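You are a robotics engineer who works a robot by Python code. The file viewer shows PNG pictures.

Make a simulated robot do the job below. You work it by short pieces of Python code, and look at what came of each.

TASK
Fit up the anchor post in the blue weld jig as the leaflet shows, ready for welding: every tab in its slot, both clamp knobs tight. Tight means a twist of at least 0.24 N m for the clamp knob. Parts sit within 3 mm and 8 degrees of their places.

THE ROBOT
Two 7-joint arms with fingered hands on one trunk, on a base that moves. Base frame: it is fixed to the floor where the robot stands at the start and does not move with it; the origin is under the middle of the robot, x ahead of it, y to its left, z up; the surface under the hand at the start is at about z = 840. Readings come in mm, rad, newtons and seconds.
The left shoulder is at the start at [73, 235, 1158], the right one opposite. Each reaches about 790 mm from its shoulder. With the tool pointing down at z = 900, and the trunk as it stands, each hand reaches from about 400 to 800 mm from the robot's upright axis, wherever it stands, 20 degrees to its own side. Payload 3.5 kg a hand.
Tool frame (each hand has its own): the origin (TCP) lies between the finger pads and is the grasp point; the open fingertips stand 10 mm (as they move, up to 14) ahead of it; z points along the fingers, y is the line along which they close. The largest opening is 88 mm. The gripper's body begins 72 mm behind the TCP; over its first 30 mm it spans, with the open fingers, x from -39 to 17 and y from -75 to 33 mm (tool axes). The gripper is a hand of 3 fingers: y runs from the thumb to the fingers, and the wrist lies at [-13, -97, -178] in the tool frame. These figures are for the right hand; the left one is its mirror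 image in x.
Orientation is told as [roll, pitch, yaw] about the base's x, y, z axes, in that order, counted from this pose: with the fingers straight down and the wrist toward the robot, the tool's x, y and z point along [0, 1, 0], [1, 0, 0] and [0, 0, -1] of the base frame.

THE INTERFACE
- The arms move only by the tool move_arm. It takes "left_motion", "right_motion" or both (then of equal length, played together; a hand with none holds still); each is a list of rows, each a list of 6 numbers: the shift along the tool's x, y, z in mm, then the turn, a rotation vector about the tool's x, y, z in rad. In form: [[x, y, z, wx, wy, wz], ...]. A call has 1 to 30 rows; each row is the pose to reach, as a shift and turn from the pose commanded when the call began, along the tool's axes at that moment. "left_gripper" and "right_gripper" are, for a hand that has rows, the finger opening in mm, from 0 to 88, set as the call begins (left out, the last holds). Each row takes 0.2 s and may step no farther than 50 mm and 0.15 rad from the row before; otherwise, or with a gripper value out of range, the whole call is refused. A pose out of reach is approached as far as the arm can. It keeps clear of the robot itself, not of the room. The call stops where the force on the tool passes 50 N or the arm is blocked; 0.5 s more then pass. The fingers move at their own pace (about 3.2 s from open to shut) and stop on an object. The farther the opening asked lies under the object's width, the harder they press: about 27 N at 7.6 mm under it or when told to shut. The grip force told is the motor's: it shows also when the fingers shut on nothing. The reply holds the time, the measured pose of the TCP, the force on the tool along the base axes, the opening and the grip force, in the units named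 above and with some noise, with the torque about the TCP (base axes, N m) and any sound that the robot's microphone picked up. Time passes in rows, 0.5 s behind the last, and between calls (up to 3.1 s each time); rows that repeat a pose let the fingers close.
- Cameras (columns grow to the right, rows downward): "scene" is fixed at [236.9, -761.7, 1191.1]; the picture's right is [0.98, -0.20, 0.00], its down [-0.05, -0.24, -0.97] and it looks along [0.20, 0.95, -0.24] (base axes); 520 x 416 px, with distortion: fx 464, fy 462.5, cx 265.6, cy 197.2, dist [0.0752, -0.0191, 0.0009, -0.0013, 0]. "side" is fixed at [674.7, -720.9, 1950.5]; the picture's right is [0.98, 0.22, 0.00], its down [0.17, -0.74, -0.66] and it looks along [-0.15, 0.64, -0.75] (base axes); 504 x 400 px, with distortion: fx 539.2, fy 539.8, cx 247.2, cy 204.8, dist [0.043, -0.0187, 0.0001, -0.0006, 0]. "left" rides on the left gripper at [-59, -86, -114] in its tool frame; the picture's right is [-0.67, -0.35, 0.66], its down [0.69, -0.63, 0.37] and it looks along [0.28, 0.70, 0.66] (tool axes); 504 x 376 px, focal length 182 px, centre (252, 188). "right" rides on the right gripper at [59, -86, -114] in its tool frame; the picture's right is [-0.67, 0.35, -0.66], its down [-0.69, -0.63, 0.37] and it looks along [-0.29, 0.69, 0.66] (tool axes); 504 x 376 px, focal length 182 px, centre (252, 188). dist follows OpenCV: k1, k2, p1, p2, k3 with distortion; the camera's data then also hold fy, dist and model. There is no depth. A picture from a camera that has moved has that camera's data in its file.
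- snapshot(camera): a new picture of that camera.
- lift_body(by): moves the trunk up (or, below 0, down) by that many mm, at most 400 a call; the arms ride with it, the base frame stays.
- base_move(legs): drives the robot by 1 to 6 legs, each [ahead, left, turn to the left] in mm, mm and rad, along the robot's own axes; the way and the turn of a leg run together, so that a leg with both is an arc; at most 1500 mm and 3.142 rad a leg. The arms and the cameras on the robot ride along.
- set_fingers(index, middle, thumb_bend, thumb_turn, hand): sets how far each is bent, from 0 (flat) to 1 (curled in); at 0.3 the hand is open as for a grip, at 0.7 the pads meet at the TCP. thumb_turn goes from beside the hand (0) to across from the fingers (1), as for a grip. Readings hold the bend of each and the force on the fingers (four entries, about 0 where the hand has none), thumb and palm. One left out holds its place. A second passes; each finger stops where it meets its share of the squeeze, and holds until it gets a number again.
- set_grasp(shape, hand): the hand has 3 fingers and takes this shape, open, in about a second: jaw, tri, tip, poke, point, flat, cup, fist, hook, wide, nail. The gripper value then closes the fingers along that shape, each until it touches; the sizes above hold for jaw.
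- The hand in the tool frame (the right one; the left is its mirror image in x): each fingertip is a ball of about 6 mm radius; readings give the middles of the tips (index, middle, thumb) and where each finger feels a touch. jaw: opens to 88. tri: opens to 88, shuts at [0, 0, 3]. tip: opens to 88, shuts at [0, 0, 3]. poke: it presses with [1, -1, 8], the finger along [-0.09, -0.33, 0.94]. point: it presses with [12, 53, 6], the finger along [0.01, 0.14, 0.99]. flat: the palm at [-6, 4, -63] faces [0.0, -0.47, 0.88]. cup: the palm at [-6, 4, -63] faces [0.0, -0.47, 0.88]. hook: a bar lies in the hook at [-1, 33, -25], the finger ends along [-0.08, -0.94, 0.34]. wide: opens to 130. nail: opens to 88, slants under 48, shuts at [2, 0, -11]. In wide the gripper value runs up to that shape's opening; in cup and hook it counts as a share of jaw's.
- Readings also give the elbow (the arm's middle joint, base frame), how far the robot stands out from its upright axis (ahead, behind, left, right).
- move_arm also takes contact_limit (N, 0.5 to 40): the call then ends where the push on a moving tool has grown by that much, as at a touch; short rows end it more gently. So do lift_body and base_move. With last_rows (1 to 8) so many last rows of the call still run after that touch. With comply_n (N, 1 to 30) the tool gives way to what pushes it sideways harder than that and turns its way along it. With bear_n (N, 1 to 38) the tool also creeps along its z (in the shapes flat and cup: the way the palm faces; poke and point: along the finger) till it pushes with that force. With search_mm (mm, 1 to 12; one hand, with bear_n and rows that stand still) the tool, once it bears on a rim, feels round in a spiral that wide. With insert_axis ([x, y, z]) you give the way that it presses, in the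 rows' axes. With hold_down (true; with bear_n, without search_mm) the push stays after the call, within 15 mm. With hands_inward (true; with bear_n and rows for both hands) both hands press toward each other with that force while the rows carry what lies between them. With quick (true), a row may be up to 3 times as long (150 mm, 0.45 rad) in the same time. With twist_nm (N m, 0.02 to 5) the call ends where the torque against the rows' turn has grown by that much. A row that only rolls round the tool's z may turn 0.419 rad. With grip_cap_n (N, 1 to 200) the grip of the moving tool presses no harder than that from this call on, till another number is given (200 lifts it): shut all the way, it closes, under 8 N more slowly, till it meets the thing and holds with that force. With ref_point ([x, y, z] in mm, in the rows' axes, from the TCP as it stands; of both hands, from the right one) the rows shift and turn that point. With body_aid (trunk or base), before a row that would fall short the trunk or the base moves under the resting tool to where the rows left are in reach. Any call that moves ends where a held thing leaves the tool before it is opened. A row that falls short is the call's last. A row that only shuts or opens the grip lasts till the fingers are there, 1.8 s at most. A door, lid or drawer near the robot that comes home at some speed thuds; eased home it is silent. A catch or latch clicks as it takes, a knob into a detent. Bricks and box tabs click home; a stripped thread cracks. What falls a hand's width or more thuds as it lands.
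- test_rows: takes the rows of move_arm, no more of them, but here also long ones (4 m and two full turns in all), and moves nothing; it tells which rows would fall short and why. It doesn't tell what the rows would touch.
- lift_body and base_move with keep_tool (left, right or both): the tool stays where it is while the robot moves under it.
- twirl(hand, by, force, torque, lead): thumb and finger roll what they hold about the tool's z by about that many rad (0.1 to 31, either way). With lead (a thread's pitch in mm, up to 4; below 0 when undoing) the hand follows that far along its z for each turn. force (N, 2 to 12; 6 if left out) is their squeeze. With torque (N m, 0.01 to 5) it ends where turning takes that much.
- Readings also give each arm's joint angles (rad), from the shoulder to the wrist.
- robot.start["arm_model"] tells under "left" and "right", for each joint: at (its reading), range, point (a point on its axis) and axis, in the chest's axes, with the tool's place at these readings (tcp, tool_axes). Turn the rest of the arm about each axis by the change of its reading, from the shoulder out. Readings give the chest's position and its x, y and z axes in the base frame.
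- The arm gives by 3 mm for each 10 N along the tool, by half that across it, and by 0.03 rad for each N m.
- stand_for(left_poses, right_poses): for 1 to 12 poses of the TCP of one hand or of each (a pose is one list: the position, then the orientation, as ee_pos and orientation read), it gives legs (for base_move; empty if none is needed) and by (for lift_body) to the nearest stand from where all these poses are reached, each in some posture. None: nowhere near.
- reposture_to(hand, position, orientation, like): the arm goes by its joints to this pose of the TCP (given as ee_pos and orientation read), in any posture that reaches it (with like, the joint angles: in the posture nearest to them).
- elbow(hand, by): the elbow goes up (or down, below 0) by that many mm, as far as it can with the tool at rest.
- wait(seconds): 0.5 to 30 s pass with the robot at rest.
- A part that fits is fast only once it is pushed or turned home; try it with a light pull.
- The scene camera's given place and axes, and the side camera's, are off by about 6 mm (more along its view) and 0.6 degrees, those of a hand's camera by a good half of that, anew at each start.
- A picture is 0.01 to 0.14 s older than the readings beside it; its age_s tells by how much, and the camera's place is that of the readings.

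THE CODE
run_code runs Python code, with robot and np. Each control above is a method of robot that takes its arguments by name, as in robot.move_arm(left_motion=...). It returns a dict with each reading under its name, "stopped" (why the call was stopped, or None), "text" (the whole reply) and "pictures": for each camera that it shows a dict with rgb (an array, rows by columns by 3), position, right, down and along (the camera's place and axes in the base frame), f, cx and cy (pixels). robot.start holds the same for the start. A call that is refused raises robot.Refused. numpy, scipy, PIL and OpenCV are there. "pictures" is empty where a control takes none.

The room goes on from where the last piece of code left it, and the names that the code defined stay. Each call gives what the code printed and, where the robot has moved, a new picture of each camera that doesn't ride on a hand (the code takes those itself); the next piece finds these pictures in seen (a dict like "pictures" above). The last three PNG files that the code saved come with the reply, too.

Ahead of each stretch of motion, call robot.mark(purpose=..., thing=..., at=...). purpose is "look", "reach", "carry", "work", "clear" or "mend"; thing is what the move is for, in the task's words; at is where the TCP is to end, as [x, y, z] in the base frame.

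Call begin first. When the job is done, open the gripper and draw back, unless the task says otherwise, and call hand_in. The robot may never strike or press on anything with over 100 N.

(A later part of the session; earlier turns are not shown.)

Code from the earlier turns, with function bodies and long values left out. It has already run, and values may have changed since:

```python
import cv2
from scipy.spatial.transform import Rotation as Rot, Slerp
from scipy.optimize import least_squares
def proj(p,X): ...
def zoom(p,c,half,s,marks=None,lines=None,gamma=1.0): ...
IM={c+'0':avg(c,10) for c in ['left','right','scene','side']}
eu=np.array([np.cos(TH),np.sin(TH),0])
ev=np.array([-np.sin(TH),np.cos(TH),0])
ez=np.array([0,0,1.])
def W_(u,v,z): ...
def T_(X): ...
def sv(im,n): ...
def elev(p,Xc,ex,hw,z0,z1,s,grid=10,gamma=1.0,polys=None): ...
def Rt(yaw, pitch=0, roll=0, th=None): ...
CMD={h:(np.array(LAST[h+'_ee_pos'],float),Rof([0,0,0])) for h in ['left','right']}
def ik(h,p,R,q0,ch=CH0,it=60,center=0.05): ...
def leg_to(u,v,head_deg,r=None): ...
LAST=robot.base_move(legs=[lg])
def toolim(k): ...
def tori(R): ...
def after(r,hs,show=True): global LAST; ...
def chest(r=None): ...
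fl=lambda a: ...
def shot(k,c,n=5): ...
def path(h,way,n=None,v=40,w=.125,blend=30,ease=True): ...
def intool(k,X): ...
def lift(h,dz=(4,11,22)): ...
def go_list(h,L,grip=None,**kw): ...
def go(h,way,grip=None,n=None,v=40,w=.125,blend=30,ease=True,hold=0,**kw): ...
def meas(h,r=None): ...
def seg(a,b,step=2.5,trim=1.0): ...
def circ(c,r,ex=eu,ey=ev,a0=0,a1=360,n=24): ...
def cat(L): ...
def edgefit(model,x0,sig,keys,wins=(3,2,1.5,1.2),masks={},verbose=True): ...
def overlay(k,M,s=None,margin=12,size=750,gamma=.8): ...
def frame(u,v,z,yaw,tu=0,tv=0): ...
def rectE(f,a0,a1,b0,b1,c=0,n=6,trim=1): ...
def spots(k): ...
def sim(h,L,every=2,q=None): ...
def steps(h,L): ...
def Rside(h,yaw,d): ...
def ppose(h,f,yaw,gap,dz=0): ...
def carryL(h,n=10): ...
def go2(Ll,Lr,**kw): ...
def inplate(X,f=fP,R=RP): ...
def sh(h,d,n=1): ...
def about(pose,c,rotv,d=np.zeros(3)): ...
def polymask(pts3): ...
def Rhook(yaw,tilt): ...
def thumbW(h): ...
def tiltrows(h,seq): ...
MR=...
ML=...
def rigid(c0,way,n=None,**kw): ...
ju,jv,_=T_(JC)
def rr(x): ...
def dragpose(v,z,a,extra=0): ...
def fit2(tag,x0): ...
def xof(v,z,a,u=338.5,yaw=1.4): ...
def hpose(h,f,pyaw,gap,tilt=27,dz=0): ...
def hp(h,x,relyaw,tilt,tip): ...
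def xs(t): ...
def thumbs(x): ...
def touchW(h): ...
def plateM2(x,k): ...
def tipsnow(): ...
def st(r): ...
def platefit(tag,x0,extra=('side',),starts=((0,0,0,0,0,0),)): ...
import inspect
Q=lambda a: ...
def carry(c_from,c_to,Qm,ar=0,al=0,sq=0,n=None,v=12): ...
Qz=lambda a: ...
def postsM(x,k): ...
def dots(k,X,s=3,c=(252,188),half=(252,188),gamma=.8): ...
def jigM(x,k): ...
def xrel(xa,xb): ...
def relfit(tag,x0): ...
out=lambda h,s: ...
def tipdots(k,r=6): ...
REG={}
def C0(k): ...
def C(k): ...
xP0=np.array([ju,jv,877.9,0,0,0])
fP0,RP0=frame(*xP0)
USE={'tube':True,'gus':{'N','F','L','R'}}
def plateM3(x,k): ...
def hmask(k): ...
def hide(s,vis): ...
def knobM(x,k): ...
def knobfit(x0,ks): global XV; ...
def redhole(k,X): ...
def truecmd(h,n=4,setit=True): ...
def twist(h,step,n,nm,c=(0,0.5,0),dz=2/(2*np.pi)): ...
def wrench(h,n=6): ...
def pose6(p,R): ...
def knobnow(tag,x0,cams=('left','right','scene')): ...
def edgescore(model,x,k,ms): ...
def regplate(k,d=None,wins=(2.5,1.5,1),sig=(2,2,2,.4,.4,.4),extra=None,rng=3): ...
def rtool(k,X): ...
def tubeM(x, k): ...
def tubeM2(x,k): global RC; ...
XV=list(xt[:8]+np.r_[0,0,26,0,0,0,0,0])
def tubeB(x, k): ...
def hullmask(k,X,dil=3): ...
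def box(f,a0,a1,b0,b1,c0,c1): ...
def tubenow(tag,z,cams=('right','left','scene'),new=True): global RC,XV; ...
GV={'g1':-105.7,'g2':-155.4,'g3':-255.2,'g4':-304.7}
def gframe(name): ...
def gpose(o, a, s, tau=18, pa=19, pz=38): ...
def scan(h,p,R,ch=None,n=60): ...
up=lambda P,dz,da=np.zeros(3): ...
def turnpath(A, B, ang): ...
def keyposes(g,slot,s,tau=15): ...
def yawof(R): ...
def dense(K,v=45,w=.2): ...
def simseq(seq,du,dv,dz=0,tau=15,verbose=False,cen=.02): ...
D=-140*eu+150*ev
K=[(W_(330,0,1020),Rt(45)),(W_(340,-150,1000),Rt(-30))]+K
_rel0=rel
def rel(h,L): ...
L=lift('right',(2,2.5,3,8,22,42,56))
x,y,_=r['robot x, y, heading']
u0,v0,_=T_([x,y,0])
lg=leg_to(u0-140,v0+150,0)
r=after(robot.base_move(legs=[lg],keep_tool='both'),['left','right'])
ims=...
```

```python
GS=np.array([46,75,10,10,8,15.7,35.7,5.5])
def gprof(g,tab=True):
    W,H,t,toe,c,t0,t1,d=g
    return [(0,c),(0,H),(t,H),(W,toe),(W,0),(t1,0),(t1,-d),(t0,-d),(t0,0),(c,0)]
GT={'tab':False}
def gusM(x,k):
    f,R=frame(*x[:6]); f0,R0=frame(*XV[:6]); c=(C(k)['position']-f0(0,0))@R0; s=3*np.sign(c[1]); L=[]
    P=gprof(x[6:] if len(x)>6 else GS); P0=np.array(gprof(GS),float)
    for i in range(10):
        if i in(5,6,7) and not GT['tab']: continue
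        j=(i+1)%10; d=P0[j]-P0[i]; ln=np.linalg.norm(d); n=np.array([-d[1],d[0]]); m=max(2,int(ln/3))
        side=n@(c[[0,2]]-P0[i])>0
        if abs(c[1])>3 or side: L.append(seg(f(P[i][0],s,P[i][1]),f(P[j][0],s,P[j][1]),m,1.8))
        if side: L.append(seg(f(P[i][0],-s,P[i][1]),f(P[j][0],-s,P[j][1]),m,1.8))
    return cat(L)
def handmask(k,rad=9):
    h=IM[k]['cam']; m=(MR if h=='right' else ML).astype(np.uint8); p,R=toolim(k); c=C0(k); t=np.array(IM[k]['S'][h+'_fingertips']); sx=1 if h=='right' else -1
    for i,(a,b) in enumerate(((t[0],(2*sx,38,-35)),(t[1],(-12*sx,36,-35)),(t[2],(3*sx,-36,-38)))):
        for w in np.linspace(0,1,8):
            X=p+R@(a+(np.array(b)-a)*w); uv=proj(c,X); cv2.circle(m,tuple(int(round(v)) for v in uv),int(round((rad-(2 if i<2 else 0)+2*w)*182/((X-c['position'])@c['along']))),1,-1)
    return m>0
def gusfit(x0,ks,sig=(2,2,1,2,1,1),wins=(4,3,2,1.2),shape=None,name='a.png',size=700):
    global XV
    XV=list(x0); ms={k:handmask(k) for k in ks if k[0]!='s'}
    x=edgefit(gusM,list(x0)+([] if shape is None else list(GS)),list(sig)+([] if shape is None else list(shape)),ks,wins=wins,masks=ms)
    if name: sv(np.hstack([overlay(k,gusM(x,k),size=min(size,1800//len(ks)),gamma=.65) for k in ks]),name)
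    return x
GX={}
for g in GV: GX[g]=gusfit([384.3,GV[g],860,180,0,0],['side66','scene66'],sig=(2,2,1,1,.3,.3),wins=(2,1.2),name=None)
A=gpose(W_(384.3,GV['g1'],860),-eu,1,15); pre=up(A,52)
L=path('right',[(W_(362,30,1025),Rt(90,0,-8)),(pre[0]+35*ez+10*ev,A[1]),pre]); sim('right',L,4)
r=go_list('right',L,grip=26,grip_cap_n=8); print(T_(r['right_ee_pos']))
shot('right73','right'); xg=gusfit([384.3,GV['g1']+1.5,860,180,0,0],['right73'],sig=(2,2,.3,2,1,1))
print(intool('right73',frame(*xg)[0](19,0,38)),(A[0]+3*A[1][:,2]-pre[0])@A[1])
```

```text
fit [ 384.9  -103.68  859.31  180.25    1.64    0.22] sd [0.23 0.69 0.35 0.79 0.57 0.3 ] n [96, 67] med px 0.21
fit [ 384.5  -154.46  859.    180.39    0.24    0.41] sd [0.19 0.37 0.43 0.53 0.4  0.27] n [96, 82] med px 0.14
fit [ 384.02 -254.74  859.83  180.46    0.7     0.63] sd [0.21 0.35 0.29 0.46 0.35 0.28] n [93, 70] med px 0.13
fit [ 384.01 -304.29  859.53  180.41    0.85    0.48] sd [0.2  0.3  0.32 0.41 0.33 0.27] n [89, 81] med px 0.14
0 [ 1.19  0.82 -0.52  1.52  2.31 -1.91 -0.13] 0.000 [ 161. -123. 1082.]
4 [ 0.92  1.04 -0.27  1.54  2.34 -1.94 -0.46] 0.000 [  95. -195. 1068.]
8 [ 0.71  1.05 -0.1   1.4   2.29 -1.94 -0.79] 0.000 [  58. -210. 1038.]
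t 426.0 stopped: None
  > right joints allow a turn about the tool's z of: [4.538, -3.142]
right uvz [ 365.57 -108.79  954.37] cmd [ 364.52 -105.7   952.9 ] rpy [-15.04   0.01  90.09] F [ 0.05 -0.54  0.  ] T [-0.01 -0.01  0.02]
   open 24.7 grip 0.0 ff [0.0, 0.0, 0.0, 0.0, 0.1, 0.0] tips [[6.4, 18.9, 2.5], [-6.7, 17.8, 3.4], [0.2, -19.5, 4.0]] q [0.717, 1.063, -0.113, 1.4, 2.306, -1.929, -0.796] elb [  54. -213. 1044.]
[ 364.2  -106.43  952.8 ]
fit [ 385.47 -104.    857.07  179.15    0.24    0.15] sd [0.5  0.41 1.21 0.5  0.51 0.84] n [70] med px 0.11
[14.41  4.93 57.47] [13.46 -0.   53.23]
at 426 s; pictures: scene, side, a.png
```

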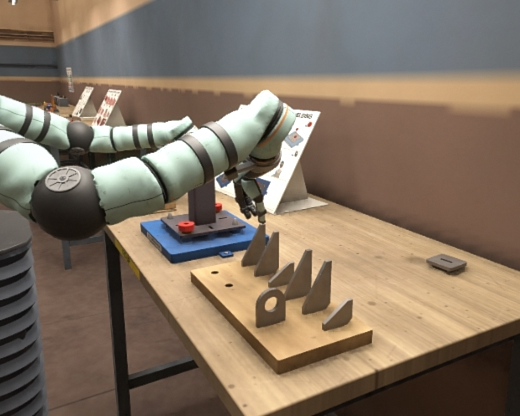

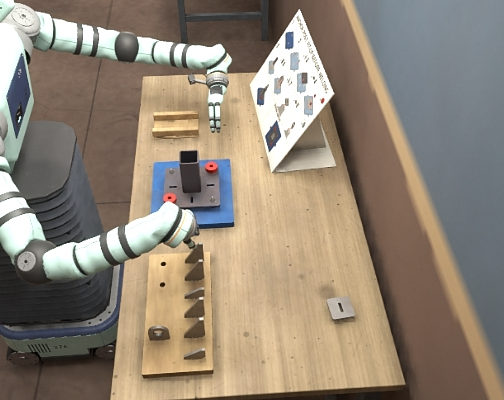

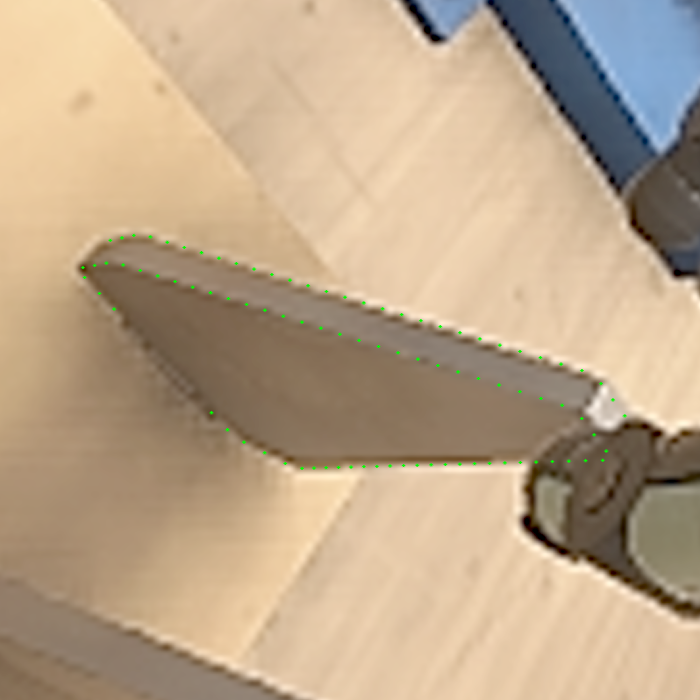

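```python
sh_=[1,1,1,2,2,.01,.01,.01]
xg=gusfit([384.3,-105.2,859.6,180,0,0],['right73'],sig=(2,2,.01,1,.5,.2),shape=sh_)
REG.pop('right56',None)
for g,v in (('g1',-104),('g2',-154)): gusfit([384.3,v,859.6,180,0,0],['right56'],sig=(2,2,.01,1,.5,.2),shape=sh_,name=None)
for g,v in (('g1',-104.5),('g2',-154.5)): gusfit([384.3,v,859.6,180,0,0],['left48'],sig=(2,.01,2,1,.5,.2),shape=sh_,name=None)
print(intool('right73',frame(*xg[:6])[0](19,0,38)))
```

```text
fit [ 384.63 -104.99  859.6   179.33   -0.05    0.     45.98   74.69    8.87    9.34    8.06   15.7    35.7     5.5 ] sd [0.66 0.55 0.01 0.78 0.39 0.2  0.66 1.15 1.   0.72 1.12 0.01 0.01 0.01] n [68] med px 0.11
fit [ 381.74 -121.86  859.6   151.14  -12.94    2.87   50.07   75.26   11.41    8.2    25.38   15.7    35.7     5.5 ] sd [0.21 0.41 0.01 0.72 0.94 0.3  0.41 0.91 0.22 0.54 0.58 0.01 0.01 0.01] n [83] med px 0.02
fit [ 383.87 -154.71  859.6   179.57   -0.07    0.     46.71   74.62    9.12    9.17    8.15   15.7    35.7     5.5 ] sd [0.18 0.47 0.01 0.64 0.34 0.15 0.22 0.83 0.21 0.46 1.07 0.01 0.01 0.01] n [86] med px 0.09
fit [ 387.32 -104.5   838.08  225.84    0.34   -0.03   44.71   94.18   10.6    10.58   27.19   15.7    35.7     5.5 ] sd [0.44 0.01 0.75 1.43 0.46 0.2  0.62 0.83 0.27 0.96 1.08 0.01 0.01 0.01] n [84] med px 0.09
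fit [ 386.92 -154.5   844.07  219.6     0.13   -0.02   45.69   88.98   10.53    9.9    10.4    15.7    35.7     5.5 ] sd [0.34 0.01 0.91 1.57 0.42 0.19 0.56 0.98 0.27 0.93 0.98 0.01 0.01 0.01] n [77] med px 0.1
[14.67  4.08 54.84]
at 426 s; pictures: a.png
```

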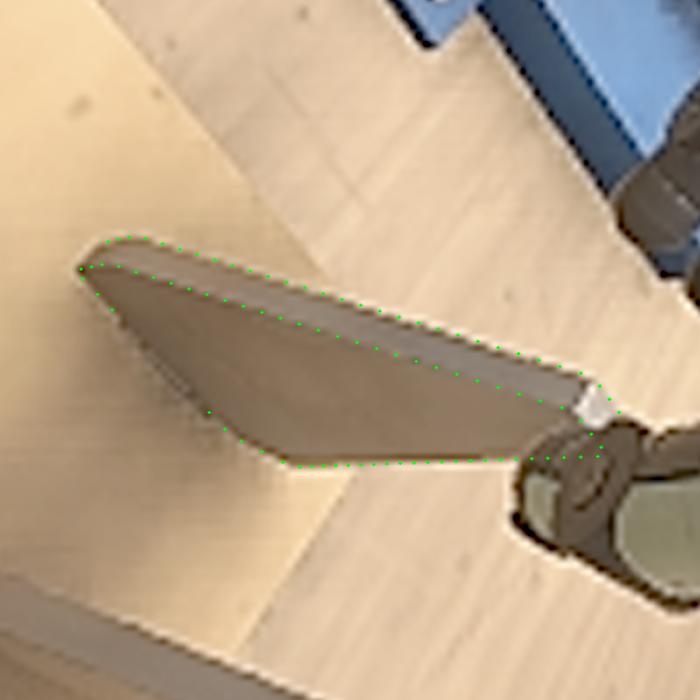

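```python
src=inspect.getsource(edgefit).replace("return np.concatenate([((proj(p,model(xx,k)[0][ok])-e)*n).sum(1)/.3 for k,p,ok,e,n in data]+[z])","d=np.concatenate([((proj(p,model(xx,k)[0][ok])-e)*n).sum(1)/.3 for k,p,ok,e,n in data]); d=np.sign(d)*np.sqrt(2*(np.sqrt(1+d*d)-1) if w==wins[0] else np.log1p(d*d)); return np.r_[d,z]").replace(",loss='soft_l1' if w==wins[0] else 'cauchy')",",diff_step=None)")
exec(src)
GS[:5]=[46.5,75,9.2,9.3,8]
p,R=CMD['right']; tgt=p+R@np.array([14,3.2,51.5])
robot.mark(purpose='reach',thing='gusset',at=fl(tgt))
r=go('right',[(p+R@np.array([3,3,11]),R),(tgt,R)],n=5); print(T_(r['right_ee_pos']))
shot('right74','right'); xg=gusfit([384.3,-104.8,859.6,180,0,0],['right74'],sig=(2,2,.5,1,.5,.2))
d=intool('right74',frame(*xg)[0](19,0,38)); print(d)
```

```text
t 427.3 stopped: None
  > right joints allow a turn about the tool's z of: [4.538, -3.142]
right uvz [ 366.18 -102.53  899.89] cmd [ 364.33 -102.5   899.53] rpy [-14.99  -0.07  90.16] F [-0.96  0.29 -0.7 ] T [0.03 0.   0.  ]
   open 24.7 grip 0.0 ff [0.1, 0.1, 0.1, 0.0, 0.1, 0.0] tips [[6.4, 18.9, 2.5], [-6.7, 17.8, 3.4], [0.2, -19.5, 4.0]] q [0.646, 0.958, -0.082, 1.375, 2.18, -1.883, -0.89] elb [  49. -197. 1011.]
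[ 365.42 -102.41  898.1 ]
fit [ 384.77 -103.19  859.64  179.6     0.08    0.01] sd [0.28 0.38 0.48 0.39 0.29 0.2 ] n [30] med px 0.09
[ 0.97 -0.58  2.06]
at 427 s; pictures: scene, side, a.png
```

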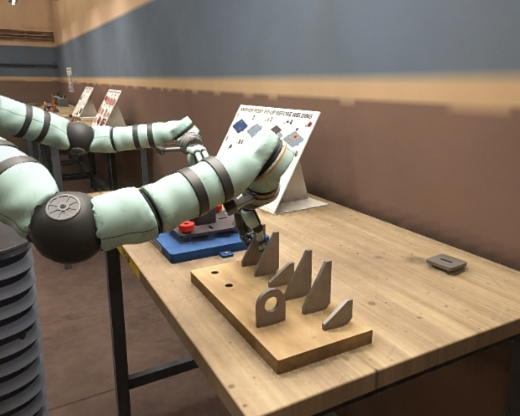

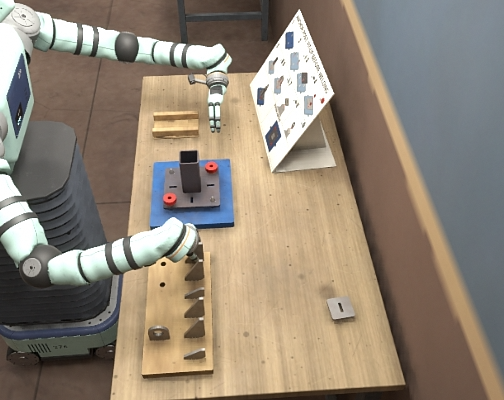

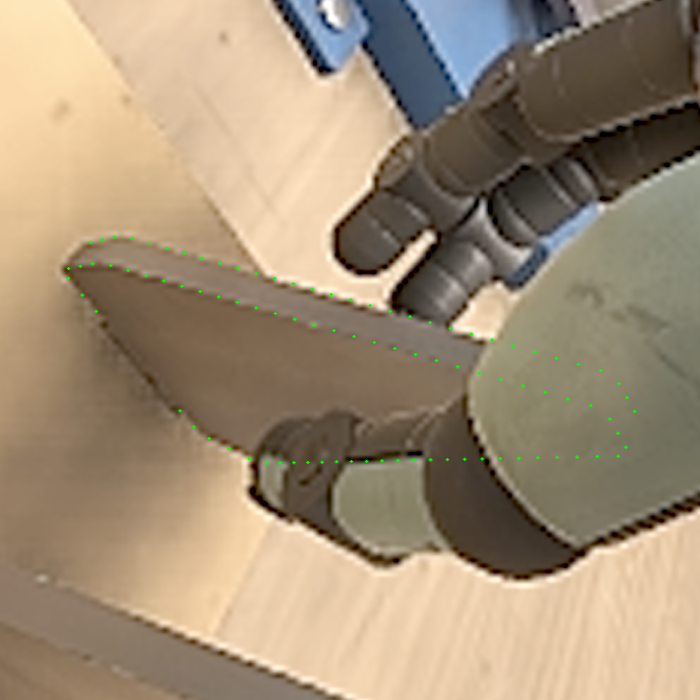

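```python
r=go_list('right',[CMD['right']]*2,grip=0,grip_cap_n=10)
ff=r['right_finger forces']
if min(ff[0],ff[1])>.5 and ff[4]>1:
    robot.mark(purpose='carry',thing='gusset',at=fl(gpose(*gframe('L'),1,15)[0]))
    r=go_list('right',[CMD['right']]+lift('right',(2,5,9,16,28))); print(T_(r['right_ee_pos']))
    shot('right75','right'); shot('scene75','scene'); GT['tab']=True
    xg=gusfit(xg+[0,0,28,0,0,0],['right75'],sig=(2,2,1,2,4,2),wins=(6,4,2,1.2))
```

```text
t 429.1 stopped: None
  > left_mean force: [0.01, 0.14, -0.1]
  > right_mean force: [-0.2, 0.06, 0.19]
  > right_touch: [[7.4, 3.5, 3.1], [-8.5, 3.0, 3.3], [0.0, -3.1, 1.6]]
  > right joints allow a turn about the tool's z of: [4.538, -3.142]
right uvz [ 366.12 -102.61  899.92] cmd [ 364.33 -102.5   899.53] rpy [-14.99  -0.03  90.13] F [-0.58  0.49  0.1 ] T [ 0.01 -0.02 -0.03]
   open 3.2 grip 9.7 ff [4.5, 3.9, 0.0, 0.0, 8.1, 0.1] tips [[7.0, 6.2, 4.0], [-7.7, 7.0, 3.3], [-0.1, -6.9, 2.3]] q [0.646, 0.958, -0.082, 1.375, 2.178, -1.883, -0.888] elb [  49. -197. 1011.]
t 430.7 stopped: None
  > right_touch: [[7.2, 1.8, 3.6], [-6.3, 2.9, 2.4], [0.2, -3.2, 2.4]]
  > right joints allow a turn about the tool's z of: [4.538, -3.142]
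right uvz [ 365.77 -102.05  929.68] cmd [ 364.33 -102.5   927.53] rpy [-15.06   0.01  90.08] F [ 0.72  0.3  -0.3 ] T [ 0.02  0.   -0.05]
   open 2.7 grip 9.8 ff [4.4, 4.2, 0.1, 0.0, 8.5, 0.1] tips [[7.0, 6.2, 4.0], [-6.9, 6.1, 2.9], [0.1, -7.8, 2.1]] q [0.679, 1.011, -0.094, 1.407, 2.243, -1.908, -0.824] elb [  53. -208. 1027.]
[ 364.11 -101.59  929.9 ]
fit [ 386.6  -102.12  888.25  178.28   -3.69   -2.11] sd [0.52 0.49 0.85 0.64 0.67 1.1 ] n [41] med px 0.11
at 431 s; pictures: scene, side, a.png
```

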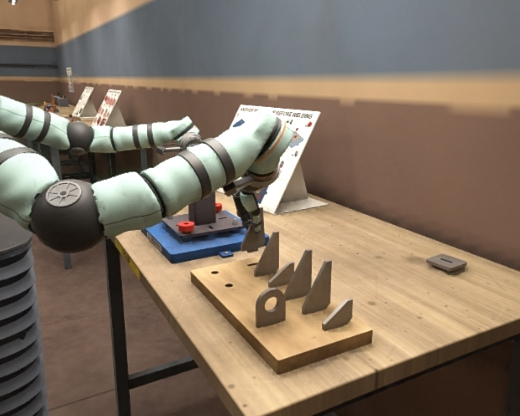

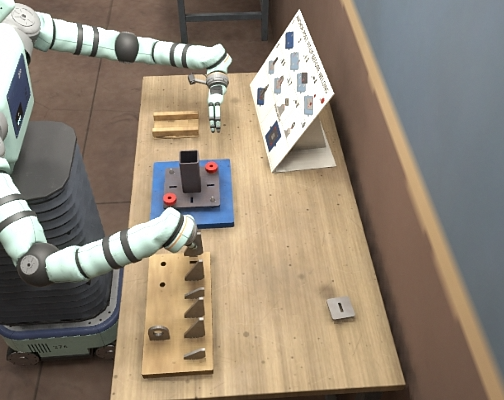

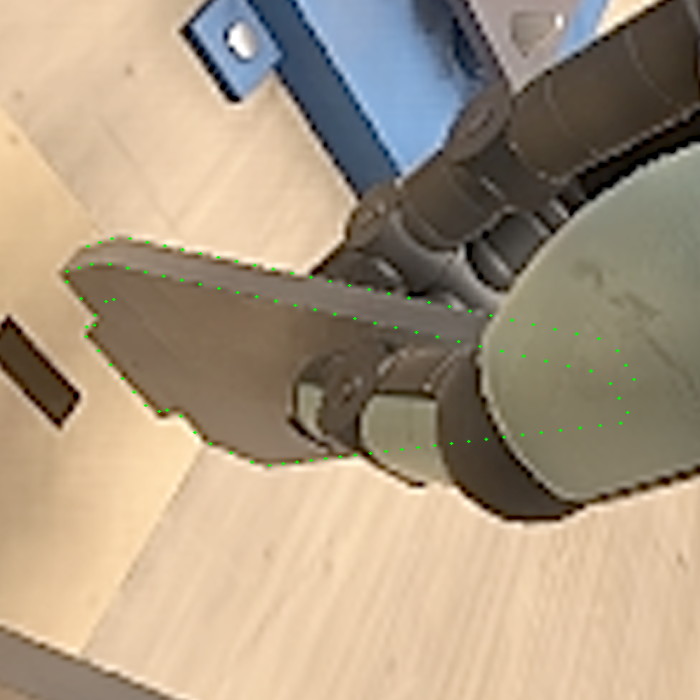

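```python
def hand_sph(h,p,R,op=6,el=None):
    sx=1 if h=='right' else -1; g=op/2; S=[]
    def cap_(a,b,r0,r1,n=5): S.extend([np.r_[np.array(a)*[sx,1,1]*(1-t)+np.array(b)*[sx,1,1]*t,r0+(r1-r0)*t] for t in np.linspace(0,1,n)])
    cap_((0,-6-g,3),(0,-20-g*.7,-14),7,9); cap_((0,-20-g*.7,-14),(3,-33-g*.3,-45),9,13); cap_((3,-33-g*.3,-45),(3,-35,-75),15,19)
    for x,xk in((7,2),(-7,-14)):
        cap_((x,5+g,3),(x,16+g,-8),6,8,3); cap_((x,16+g,-8),((x+xk)/2,27+g*.5,-27),8,9,4); cap_(((x+xk)/2,27+g*.5,-27),(xk,24,-62),9,11)
    for x in(-24,2): cap_((x,18,-82),(x,-60,-92),15,15,7)
    cap_((-12,-50,-112),(-13,-97,-178),36,55); cap_((59,-86,-114),(25,-70,-125),22,14,3)
    S=np.array(S); S[:,:3]=p+S[:,:3]@R.T
    if el is not None:
        w=p+R@np.array([-13*sx,-97,-178]); S=np.vstack([S,[np.r_[w+(el-w)*t,52+13*t] for t in np.linspace(0,1,10)]])
    return S
def gus_sph(x):
    f,R=frame(*x[:6]); P=np.array(gprof(GS),float); out=[]
    for i in range(10): out+=[np.r_[f(a,0,z),3] for a,z in np.linspace(P[i],P[(i+1)%10],max(2,int(np.linalg.norm(P[i]-P[(i+1)%10])/6)),endpoint=False)]
    out+=[np.r_[f(a,0,z),3] for a in(10,20,30) for z in(10,20,30,40,50,60) if a<46-(z-9)*.57]
    return np.array(out)
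SLOT={n:np.r_[T_(gframe(n)[0]),y,0,0] for n,y in (('N',180),('F',0),('L',90),('R',-90))}
BOX={'tube':(ju-25,ju+25,jv-25,jv+25,870,988),'plate':(ju-75,ju+75,jv-75,jv+75,840,878),'kNR':(282,316,60,95,870,897),'kFL':(394,428,173,207,870,897),'rack':(251,399,-384,-76,840,860),'eye':(262,306,-311,-302,860,915),'s1':(338,385,-208,-202,860,897),'s2':(338,385,-358,-351,860,897),'table':(190,800,-425,700,800,840)}
SPH={g:gus_sph(np.r_[384.3,GV[g]+.8,860,180,0,0]) for g in ('g2','g3','g4')}
def clear(L,h='right',held=None,op=6,skip=()):
    q=np.array(LAST[h+'_joint angles']); ch=chest(); res={}; o='left' if h=='right' else 'right'
    ob=dict(SPH); ob['other hand']=hand_sph(o,*CMD[o],LAST[o+'_opening'],np.array(LAST[o+'_elbow'])); m=9;j2=0
    for i,(p,R) in enumerate(L):
        q,e,mg,el=ik(h,p,R,q,ch,it=12,center=0); m=min(m,mg); j2=max(j2,q[1]); parts={'hand':hand_sph(h,p,R,op,el)}
        if held is not None: parts['held']=np.c_[p+held[:,:3]@R.T,held[:,3]]
        for n,S in parts.items():
            U=T_(S[:,:3])
            ds={b:(np.linalg.norm(np.maximum(0,np.maximum(np.array(B[::2])-U,U-np.array(B[1::2]))),axis=1)-S[:,3]).min() for b,B in BOX.items()}
            ds.update({b:(np.linalg.norm(S[:,None,:3]-B[None,:,:3],axis=2)-S[:,None,3]-B[None,:,3]).min() for b,B in ob.items()})
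            for b,d in ds.items():
                if b not in skip and d<res.get((n,b),(40,))[0]: res[(n,b)]=(round(float(d)),i)
    print('rows',len(L),'margin %.2f j2 %.2f'%(m,j2),'q',q,res); return res
def inhand(k,x):
    p,R=toolim(k); f,Rg=frame(*x[:6]); o=f(0,0)
    if k in REG: Qm,t=REG[k]; o=Qm.T@(o-t); Rg=Qm.T@Rg
    return R.T@(o-p),R.T@Rg
def toolfor(ih,x):
    f,Rg=frame(*x[:6]); R=Rg@ih[1].T; return f(0,0)-R@ih[0],R
def heldsph(ih,S0=None):
    f,R0=frame(0,0,0,0); S=gus_sph([0,0,0,0,0,0]) if S0 is None else S0; return np.c_[ih[0]+((S[:,:3]-f(0,0))@R0)@ih[1].T,S[:,3]]
def slotx(n,out=0,dz=0): a=T_(gframe(n)[1]); return SLOT[n]+np.r_[a*out+[0,0,dz],0,0,0]
ih=inhand('right75',xg+[0,0,0,.5,0,1]); BIAS=.5*eu+1.0*ev
H=toolfor(ih,slotx('L',5,14)); H=(H[0]+BIAS,H[1]); print(T_(H[0]),tori(H[1]))
R0=CMD['right'][1]
L=path('right',[(W_(360,-85,985),R0),(W_(340,40,1052),Qz(-35)@R0),(W_(350,205,1052),Qz(5)@H[1]),(H[0]+45*ez+8*ev,H[1]),H],blend=40)
clear(L,held=heldsph(ih));
```

```text
[353.26 185.33 933.64] [-13.96  -3.68   1.27]
rows 19 margin 0.43 j2 1.14 q [ 1.35  0.68 -1.16  1.91  1.37 -2.14  2.03] {('hand', 'g2'): (29, 0), ('held', 'rack'): (29, 0), ('held', 'tube'): (3, 18), ('hand', 'tube'): (13, 18), ('held', 'plate'): (5, 18), ('held', 'kFL'): (35, 18)}
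at 431 s; pictures: none, as the robot has not moved
```

```python
r=go_list('right',L); print(T_(r['right_ee_pos']))
def occl(k,extra=()):
    REG.pop(k,None); m=hullmask(k,box(fP0,-25,25,-25,25,0,110),5)
    for s in(-1,1): m|=hullmask(k,np.vstack([circ(fP0(56*s-.8,56*s-.8,z),17)[0] for z in(4,18.5)]),5)
    for n,S in list(SPH.items())+[('x',e) for e in extra]:
        if n in('N','F','L','R','x') and ((S[:,:3]-IM[k]['position'])@IM[k]['along']).min()>10: m|=hullmask(k,S[:,:3],9)
    if k[0]!='s': m|=handmask(k)
    return m
def gusnow(tag,x0,cams=('right','left'),new=True,sig=(3,3,3,2,2,2),wins=(5,3,2,1.2),tab=True):
    global XV
    ks=[c_+tag for c_ in cams]; GT['tab']=tab
    for c_,k in zip(cams,ks):
        if new: shot(k,c_)
        regplate(k,extra=occl(k,[gus_sph(x0)]),**({'wins':(2,1.2,1),'sig':(.5,.5,.5,.1,.1,.1)} if c_[0]=='s' else {'sig':(2,2,2,.25,.25,.25)}))
    XV=list(x0); ms={k:handmask(k) for k in ks if k[0]!='s'}; g=np.arange(-4,4.1,1.33)
    x1=max([np.array(x0)+[a,b,c,0,0,0] for a in g for b in g for c in g],key=lambda x:sum(edgescore(gusM,x,k,ms) for k in ks))
    x=gusfit(x1,ks,sig=sig,wins=wins[1:],name=None)
    n=min(SLOT,key=lambda n:np.linalg.norm(SLOT[n][:2]-x[:2])); fS=frame(*SLOT[n])[0]
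    sv(np.hstack([overlay(k,cat([gusM(x,k)]+rectE(fS,15.7,36.3,-3.3,3.3,0,(7,3))),size=min(750,1800//len(ks)),gamma=.65) for k in ks]),'a.png')
    f,_=frame(*x); print(n,'rel (out,side,up,rx,ry,rz)',xrel(x,SLOT[n]),'tab end',(f((GS[5]+GS[6])/2,0,-GS[7])-fS(26,0,0))@frame(*SLOT[n])[1])
    return x
xg=gusnow('76',slotx('L',5,14))
```

```text
t 435.6 stopped: None
  > right_touch: [[7.4, 2.3, 2.8], [-6.9, 3.3, 2.5], [-0.1, -2.7, 2.4]]
  > right joints allow a turn about the tool's z of: [0.524, -2.793]
right uvz [354.52 183.63 934.54] cmd [353.26 185.33 933.64] rpy [   2.96    1.95 -104.94] F [ 0.76  0.08 -1.4 ] T [ 0.   -0.02  0.01]
   open 2.3 grip 9.8 ff [4.3, 4.2, 0.1, 0.1, 8.6, 0.1] tips [[7.0, 6.2, 4.0], [-6.9, 6.1, 2.9], [0.1, -7.8, 2.1]] q [1.342, 0.691, -1.143, 1.92, 1.368, -2.149, 2.021] elb [ 184.  -72. 1094.]
[355.41 183.61 935.3 ]
fit [355.97 135.55 876.9   -0.31  -0.24   0.23] sd [0.06 0.09 0.14 0.05 0.1  0.11] n [86] med px 0.11
fit [355.73 132.2  878.09  -0.23   0.08   0.12] sd [0.13 0.36 0.14 0.09 0.08 0.08] n [108] med px 0.13
fit [353.48 164.08 896.13  89.13   0.01   1.82] sd [0.14 0.16 0.31 0.19 0.62 0.13] n [34, 97] med px 0.17
L rel (out,side,up,rx,ry,rz) [ 4.71  2.3  18.23  1.82  0.01 -0.87] tab end [ 4.4   2.09 12.72]
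at 436 s; pictures: scene, side, a.png
```

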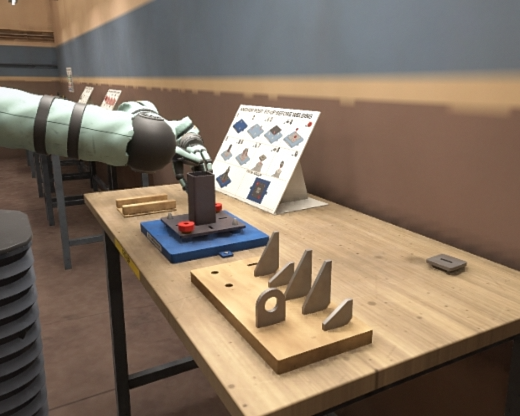

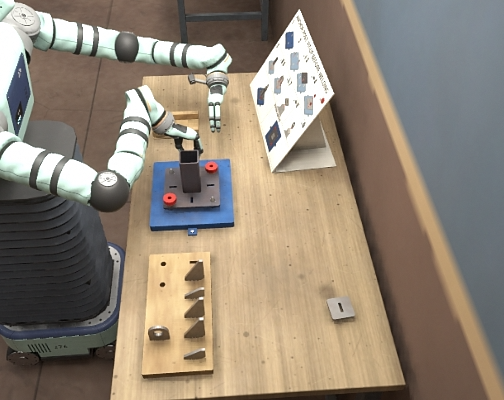

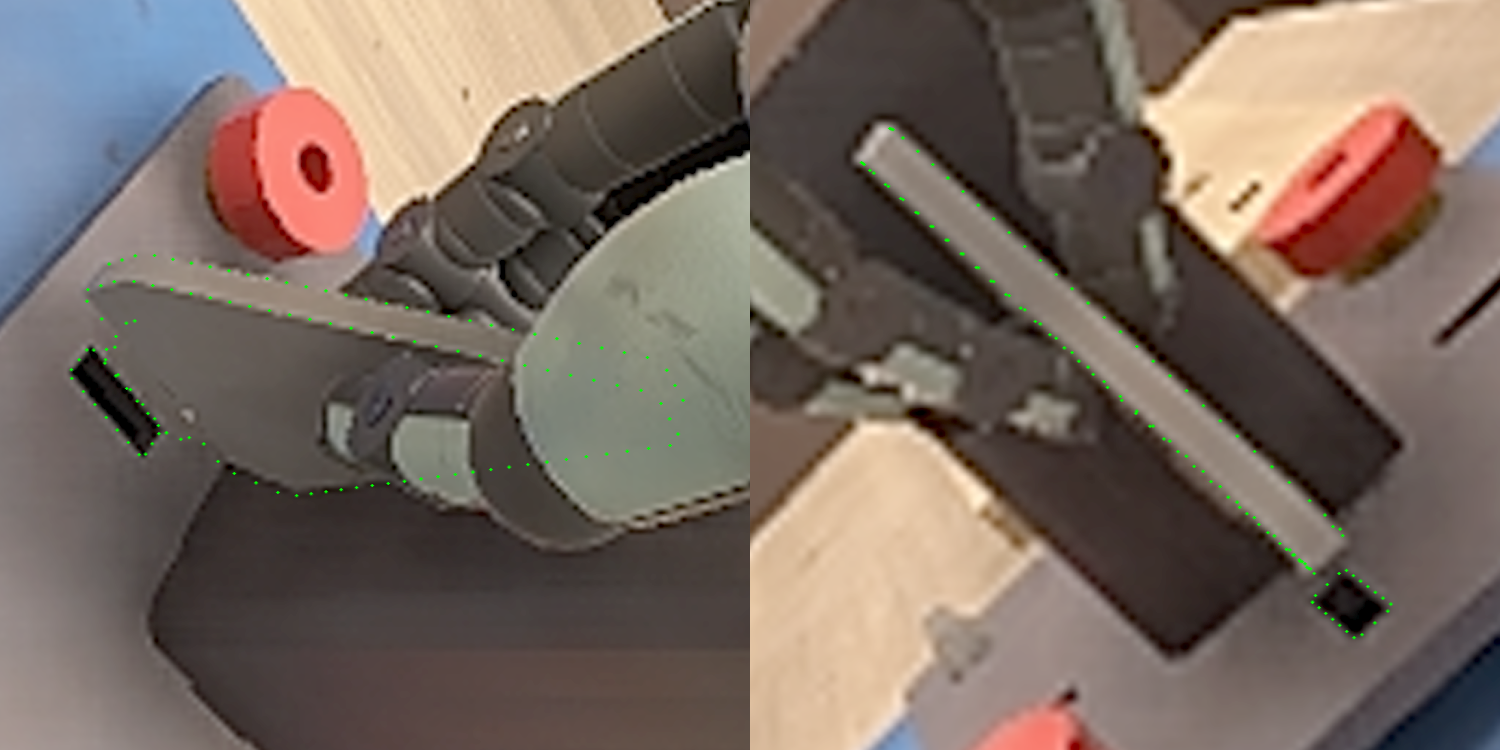

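```python
def pseudo(kimg,kpose):
    k=kpose+'p'; IM[k]=dict(IM[kpose]); IM[k]['rgb']=IM[kimg]['rgb']; REG[k]=REG[kpose]; return k
def xfromih(k,ih):
    p,R=toolim(k); o=p+R@ih[0]; Rg=R@ih[1]
    if k in REG: Qm,t=REG[k]; o=Qm@o+t; Rg=Qm@Rg
    s=least_squares(lambda a:Rot.from_matrix(frame(0,0,0,*a)[1].T@Rg).as_rotvec(),[np.degrees(np.arctan2(Rg[:,0]@ev,Rg[:,0]@eu)),0,0]); return np.r_[T_(o),s.x]
def report(x):
    n=min(SLOT,key=lambda n:np.linalg.norm(SLOT[n][:2]-x[:2])); fS,RS=frame(*SLOT[n]); f,_=frame(*x[:6])
    print(n,'rel (out,side,up,rx,ry,rz)',xrel(x[:6],SLOT[n]),'tab end',(f((GS[5]+GS[6])/2,0,-GS[7])-fS(26,0,0))@RS)
x0=xfromih('right76',inhand('right75',[386.6,-102.12,888.25,178.28,-3.69,-2.11])); print(x0)
kp=pseudo('right75','right76')
sv(np.hstack([zoom(IM[k],(235,225),(50,35),7,gamma=.7)[0] for k in ('right75','right76')]),'b.png')
xg=gusfit(x0,[kp,'right76','left76'],sig=(3,3,3,2,2,2),wins=(2.5,1.5,1),shape=[.5,.5,.3,.5,.5,1,1,.5]); report(xg)
```

```text
[357.07 162.46 893.89  90.    -0.73  -0.03]
fit [354.57 163.71 897.29  90.3   -0.72   1.02  46.65  74.56   9.06   8.96   8.4   15.04  35.6    4.92] sd [0.17 0.35 0.28 0.22 0.43 0.15 0.34 0.37 0.29 0.3  0.38 0.42 0.45 0.23] n [40, 31, 102] med px 0.14
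L rel (out,side,up,rx,ry,rz) [ 4.33  1.22 19.39  1.02  0.72  0.3 ] tab end [ 3.96  1.45 13.57]
at 436 s; pictures: b.png, a.png
```

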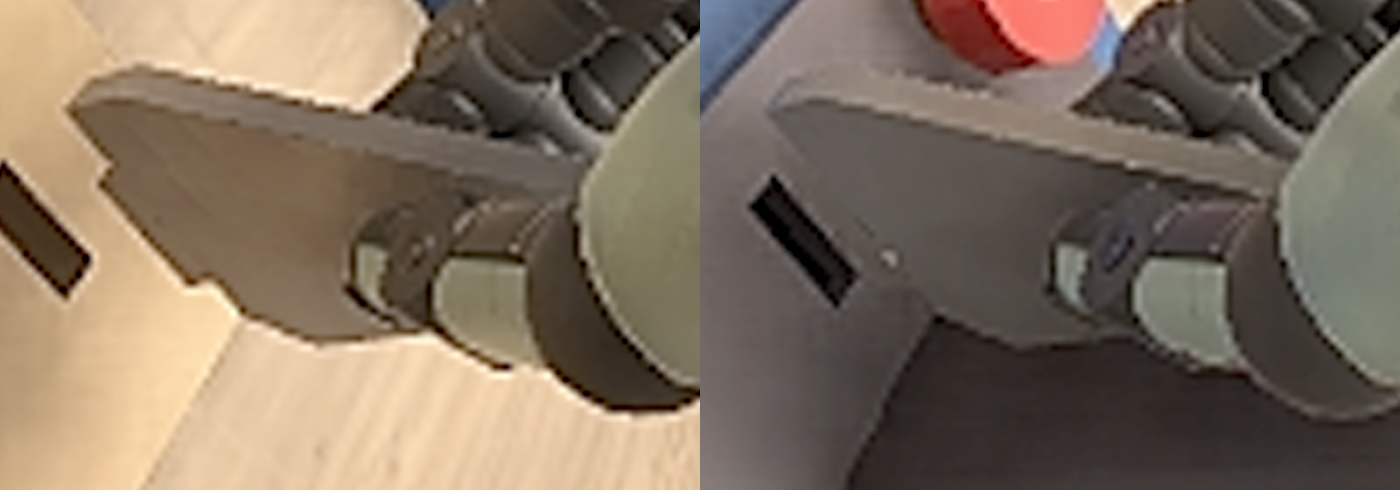

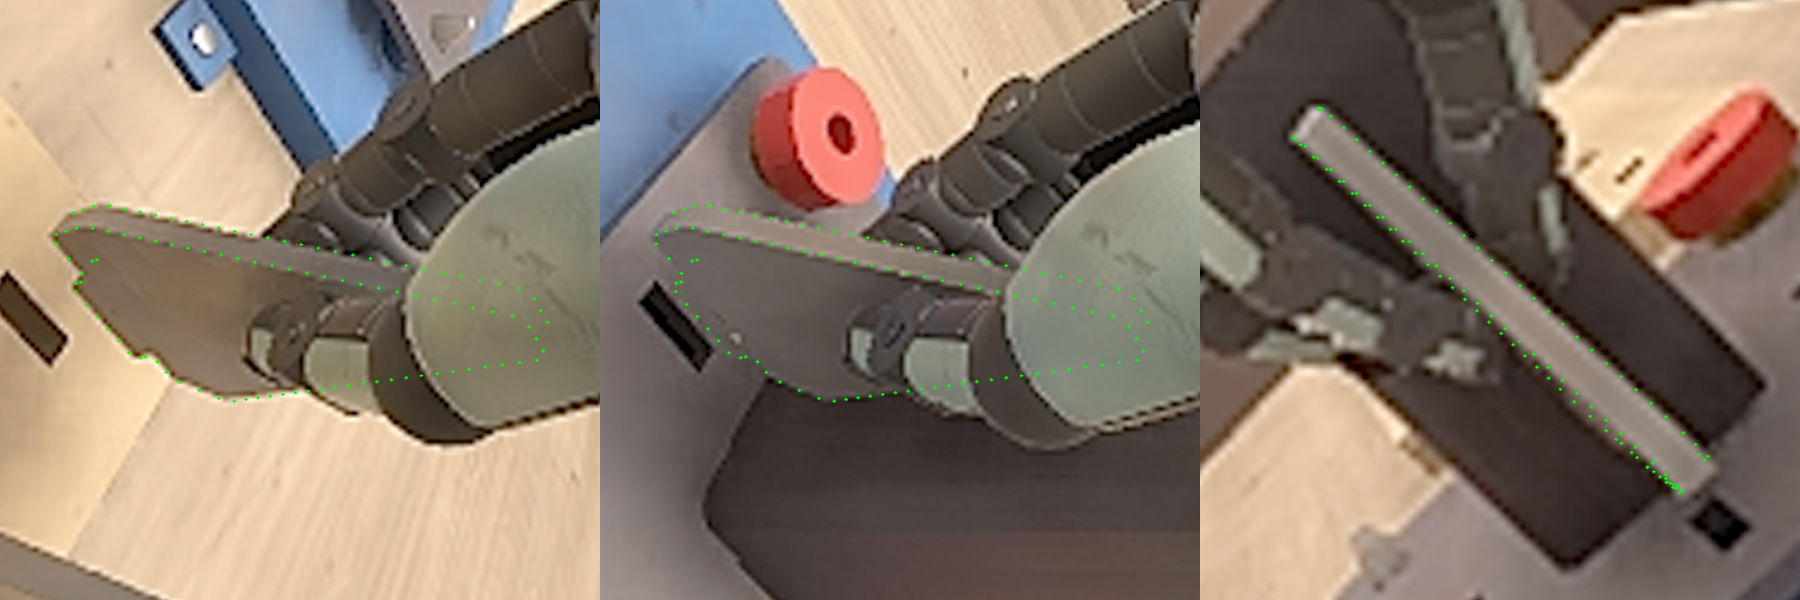

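```python
GS[:]=[46.5,74.8,9.1,9.1,8.2,15.4,35.5,5]
def insertL(x,xt,zs,ref=(25.45,0,-5),gain=.8,h='right'):
    f,Rg=frame(*x[:6]); ft,Rg2=frame(*xt[:6]); c=f(*ref); w=Rot.from_matrix(Rg2@Rg.T).as_rotvec()*gain; d=ft(*ref)-c
    return [about(CMD[h],c,w,d+z*ez) for z in zs]
x_=xg[:6]+[.2,0,-.5,0,0,0]
L=insertL(x_,slotx('L',.6),(13,9,6.8,5.5,4.2,2.9,1.6,.3,-1,-2.3))
clear(L,held=heldsph(inhand('right76',xg)))
robot.mark(purpose='carry',thing='gusset',at=fl(L[-3][0]))
z0=meas('right')[0][2]
r=go_list('right',L,contact_limit=3); print(T_(r['right_ee_pos']),'sank',z0-meas('right')[0][2])
xg=gusnow('77',slotx('L',.6,max(0,18.9-(z0-meas('right')[0][2]))),tab=False)
```

```text
rows 10 margin 0.60 j2 0.69 q [ 1.29  0.68 -1.17  1.91  1.26 -2.09  2.01] {('hand', 'tube'): (6, 9), ('hand', 'plate'): (24, 9), ('hand', 'kFL'): (24, 9), ('held', 'tube'): (1, 9), ('held', 'plate'): (-3, 2), ('held', 'kFL'): (35, 2), ('held', 'table'): (26, 9)}
t 437.4 stopped: stopped in row 6 (right hand): the force on the tool changed by as much as was asked; the commanded pose now lies on the row's line, as far along as the tool got
  > right_touch: [[6.8, 2.0, 3.2], [-6.5, 2.7, 2.6], [0.2, -2.5, 2.3]]
  > right joints allow a turn about the tool's z of: [0.524, -2.967]
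  > stopped in row 6 (right hand): the force on the tool changed by as much as was asked; the commanded pose now lies on the row's line, as far along as the tool got
right uvz [352.17 180.18 921.71] cmd [352.44 180.57 922.32] rpy [   3.59    2.7  -104.93] F [-0.55  0.59 -0.4 ] T [0.   0.04 0.  ]
   open 2.5 grip 10.4 ff [4.3, 4.4, 0.0, 0.0, 8.8, 0.1] tips [[6.6, 5.3, 3.2], [-6.9, 6.1, 2.9], [0.1, -7.8, 2.1]] q [1.311, 0.693, -1.157, 1.932, 1.312, -2.129, 2.035] elb [ 182.  -71. 1085.]
[352.56 181.13 922.8 ] sank 12.664686979184012
fit [355.94 133.93 876.83  -0.35  -0.31   0.12] sd [0.07 0.11 0.16 0.06 0.1  0.11] n [77] med px 0.13
fit [355.9  132.56 878.11  -0.23   0.16   0.17] sd [0.14 0.37 0.14 0.1  0.09 0.09] n [107] med px 0.15
fit [351.15 162.64 884.68  88.59   0.74   1.45] sd [0.15 0.15 0.29 0.19 0.53 0.15] n [31, 91] med px 0.17
L rel (out,side,up,rx,ry,rz) [ 3.27  4.64  6.78  1.46 -0.72 -1.41] tab end [2.77 4.13 2.09]
at 437 s; pictures: scene, side, a.png
```

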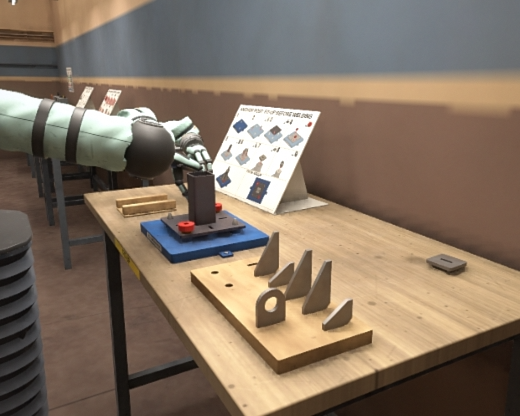

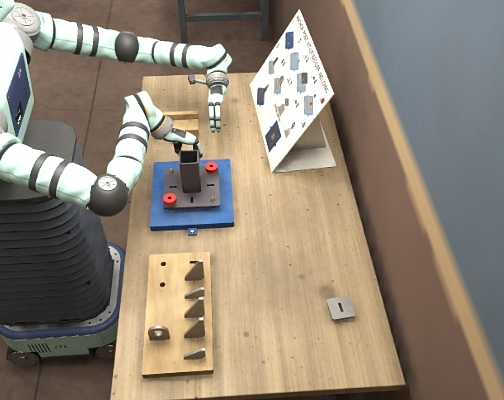

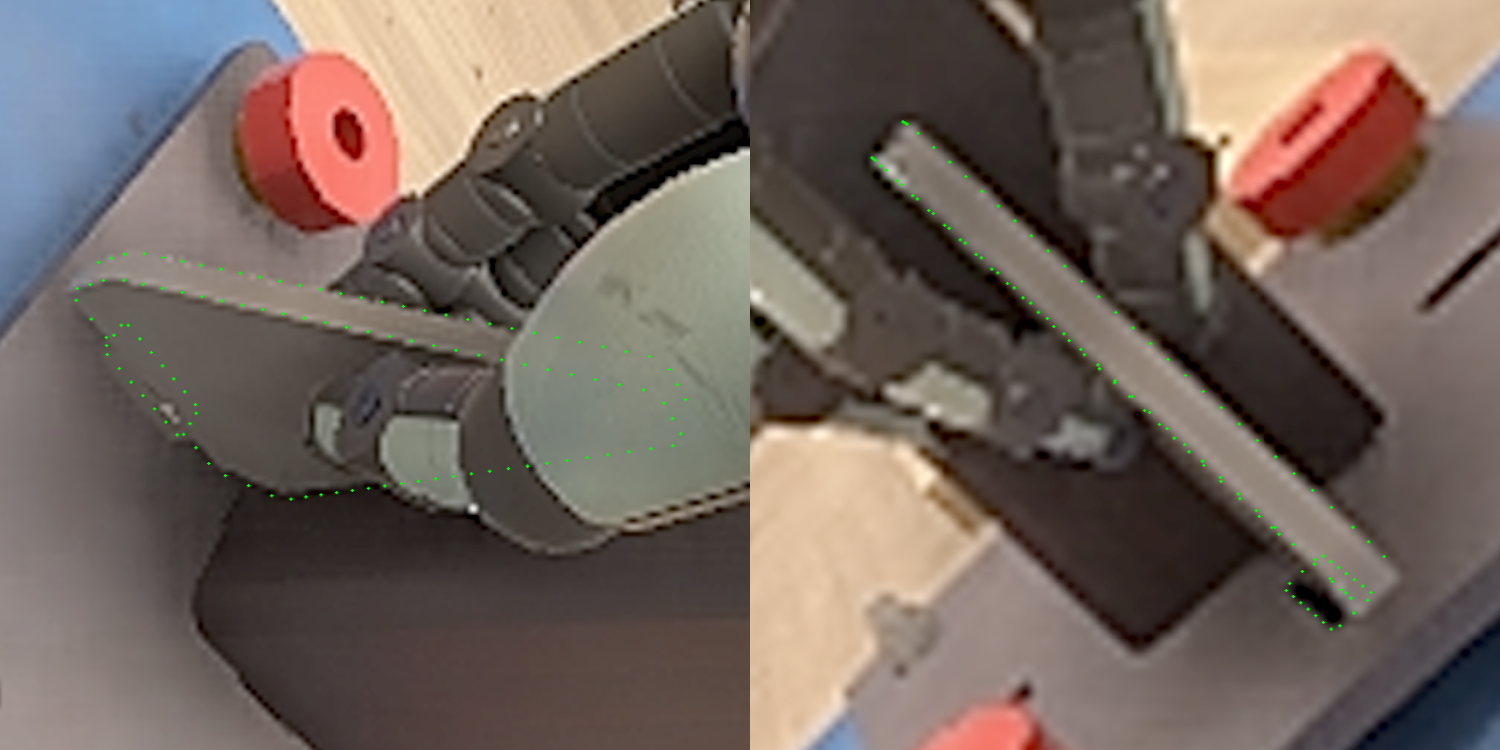

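```python
truecmd('right'); print(T_(L[4][0]))
GT['tab']=True; kp=pseudo('right75','right77')
x0=np.r_[xg[:2],883.1,90,0,0]
for ks in ([kp],[kp,'left77'],[kp,'right77','left77']):
    xg=gusfit(x0+[1,-1,0,0,0,0],ks,sig=(3,3,.15,1,1,1),wins=(2.5,1.5,1)); report(xg)
```

```text
right true cmd [354.01 181.3  920.56] [   3.85    2.85 -105.85] rms 0.05 | mine [352.44 180.57 922.32] [ -2.97  -5.08 -52.6 ]
[353.89 181.25 919.21]
fit [353.69 161.83 883.11  89.72  -0.25  -0.08] sd [0.2  0.27 0.15 0.46 0.69 0.48] n [41] med px 0.11
L rel (out,side,up,rx,ry,rz) [ 2.46  2.1   5.21 -0.08  0.25 -0.28] tab end [1.89 1.97 0.1 ]
fit [351.19 163.02 883.29  88.49   1.91   1.26] sd [0.13 0.11 0.13 0.18 0.38 0.13] n [33, 100] med px 0.17
L rel (out,side,up,rx,ry,rz) [ 3.64  4.6   5.39  1.29 -1.9  -1.51] tab end [3.24 4.03 1.22]
fit [353.09 162.77 883.45  90.33   1.31  -0.18] sd [0.13 0.11 0.12 0.18 0.3  0.13] n [42, 37, 91] med px 0.18
L rel (out,side,up,rx,ry,rz) [ 3.4   2.7   5.55 -0.18 -1.31  0.33] tab end [2.95 2.83 1.13]
at 437 s; pictures: scene, side, a.png
```

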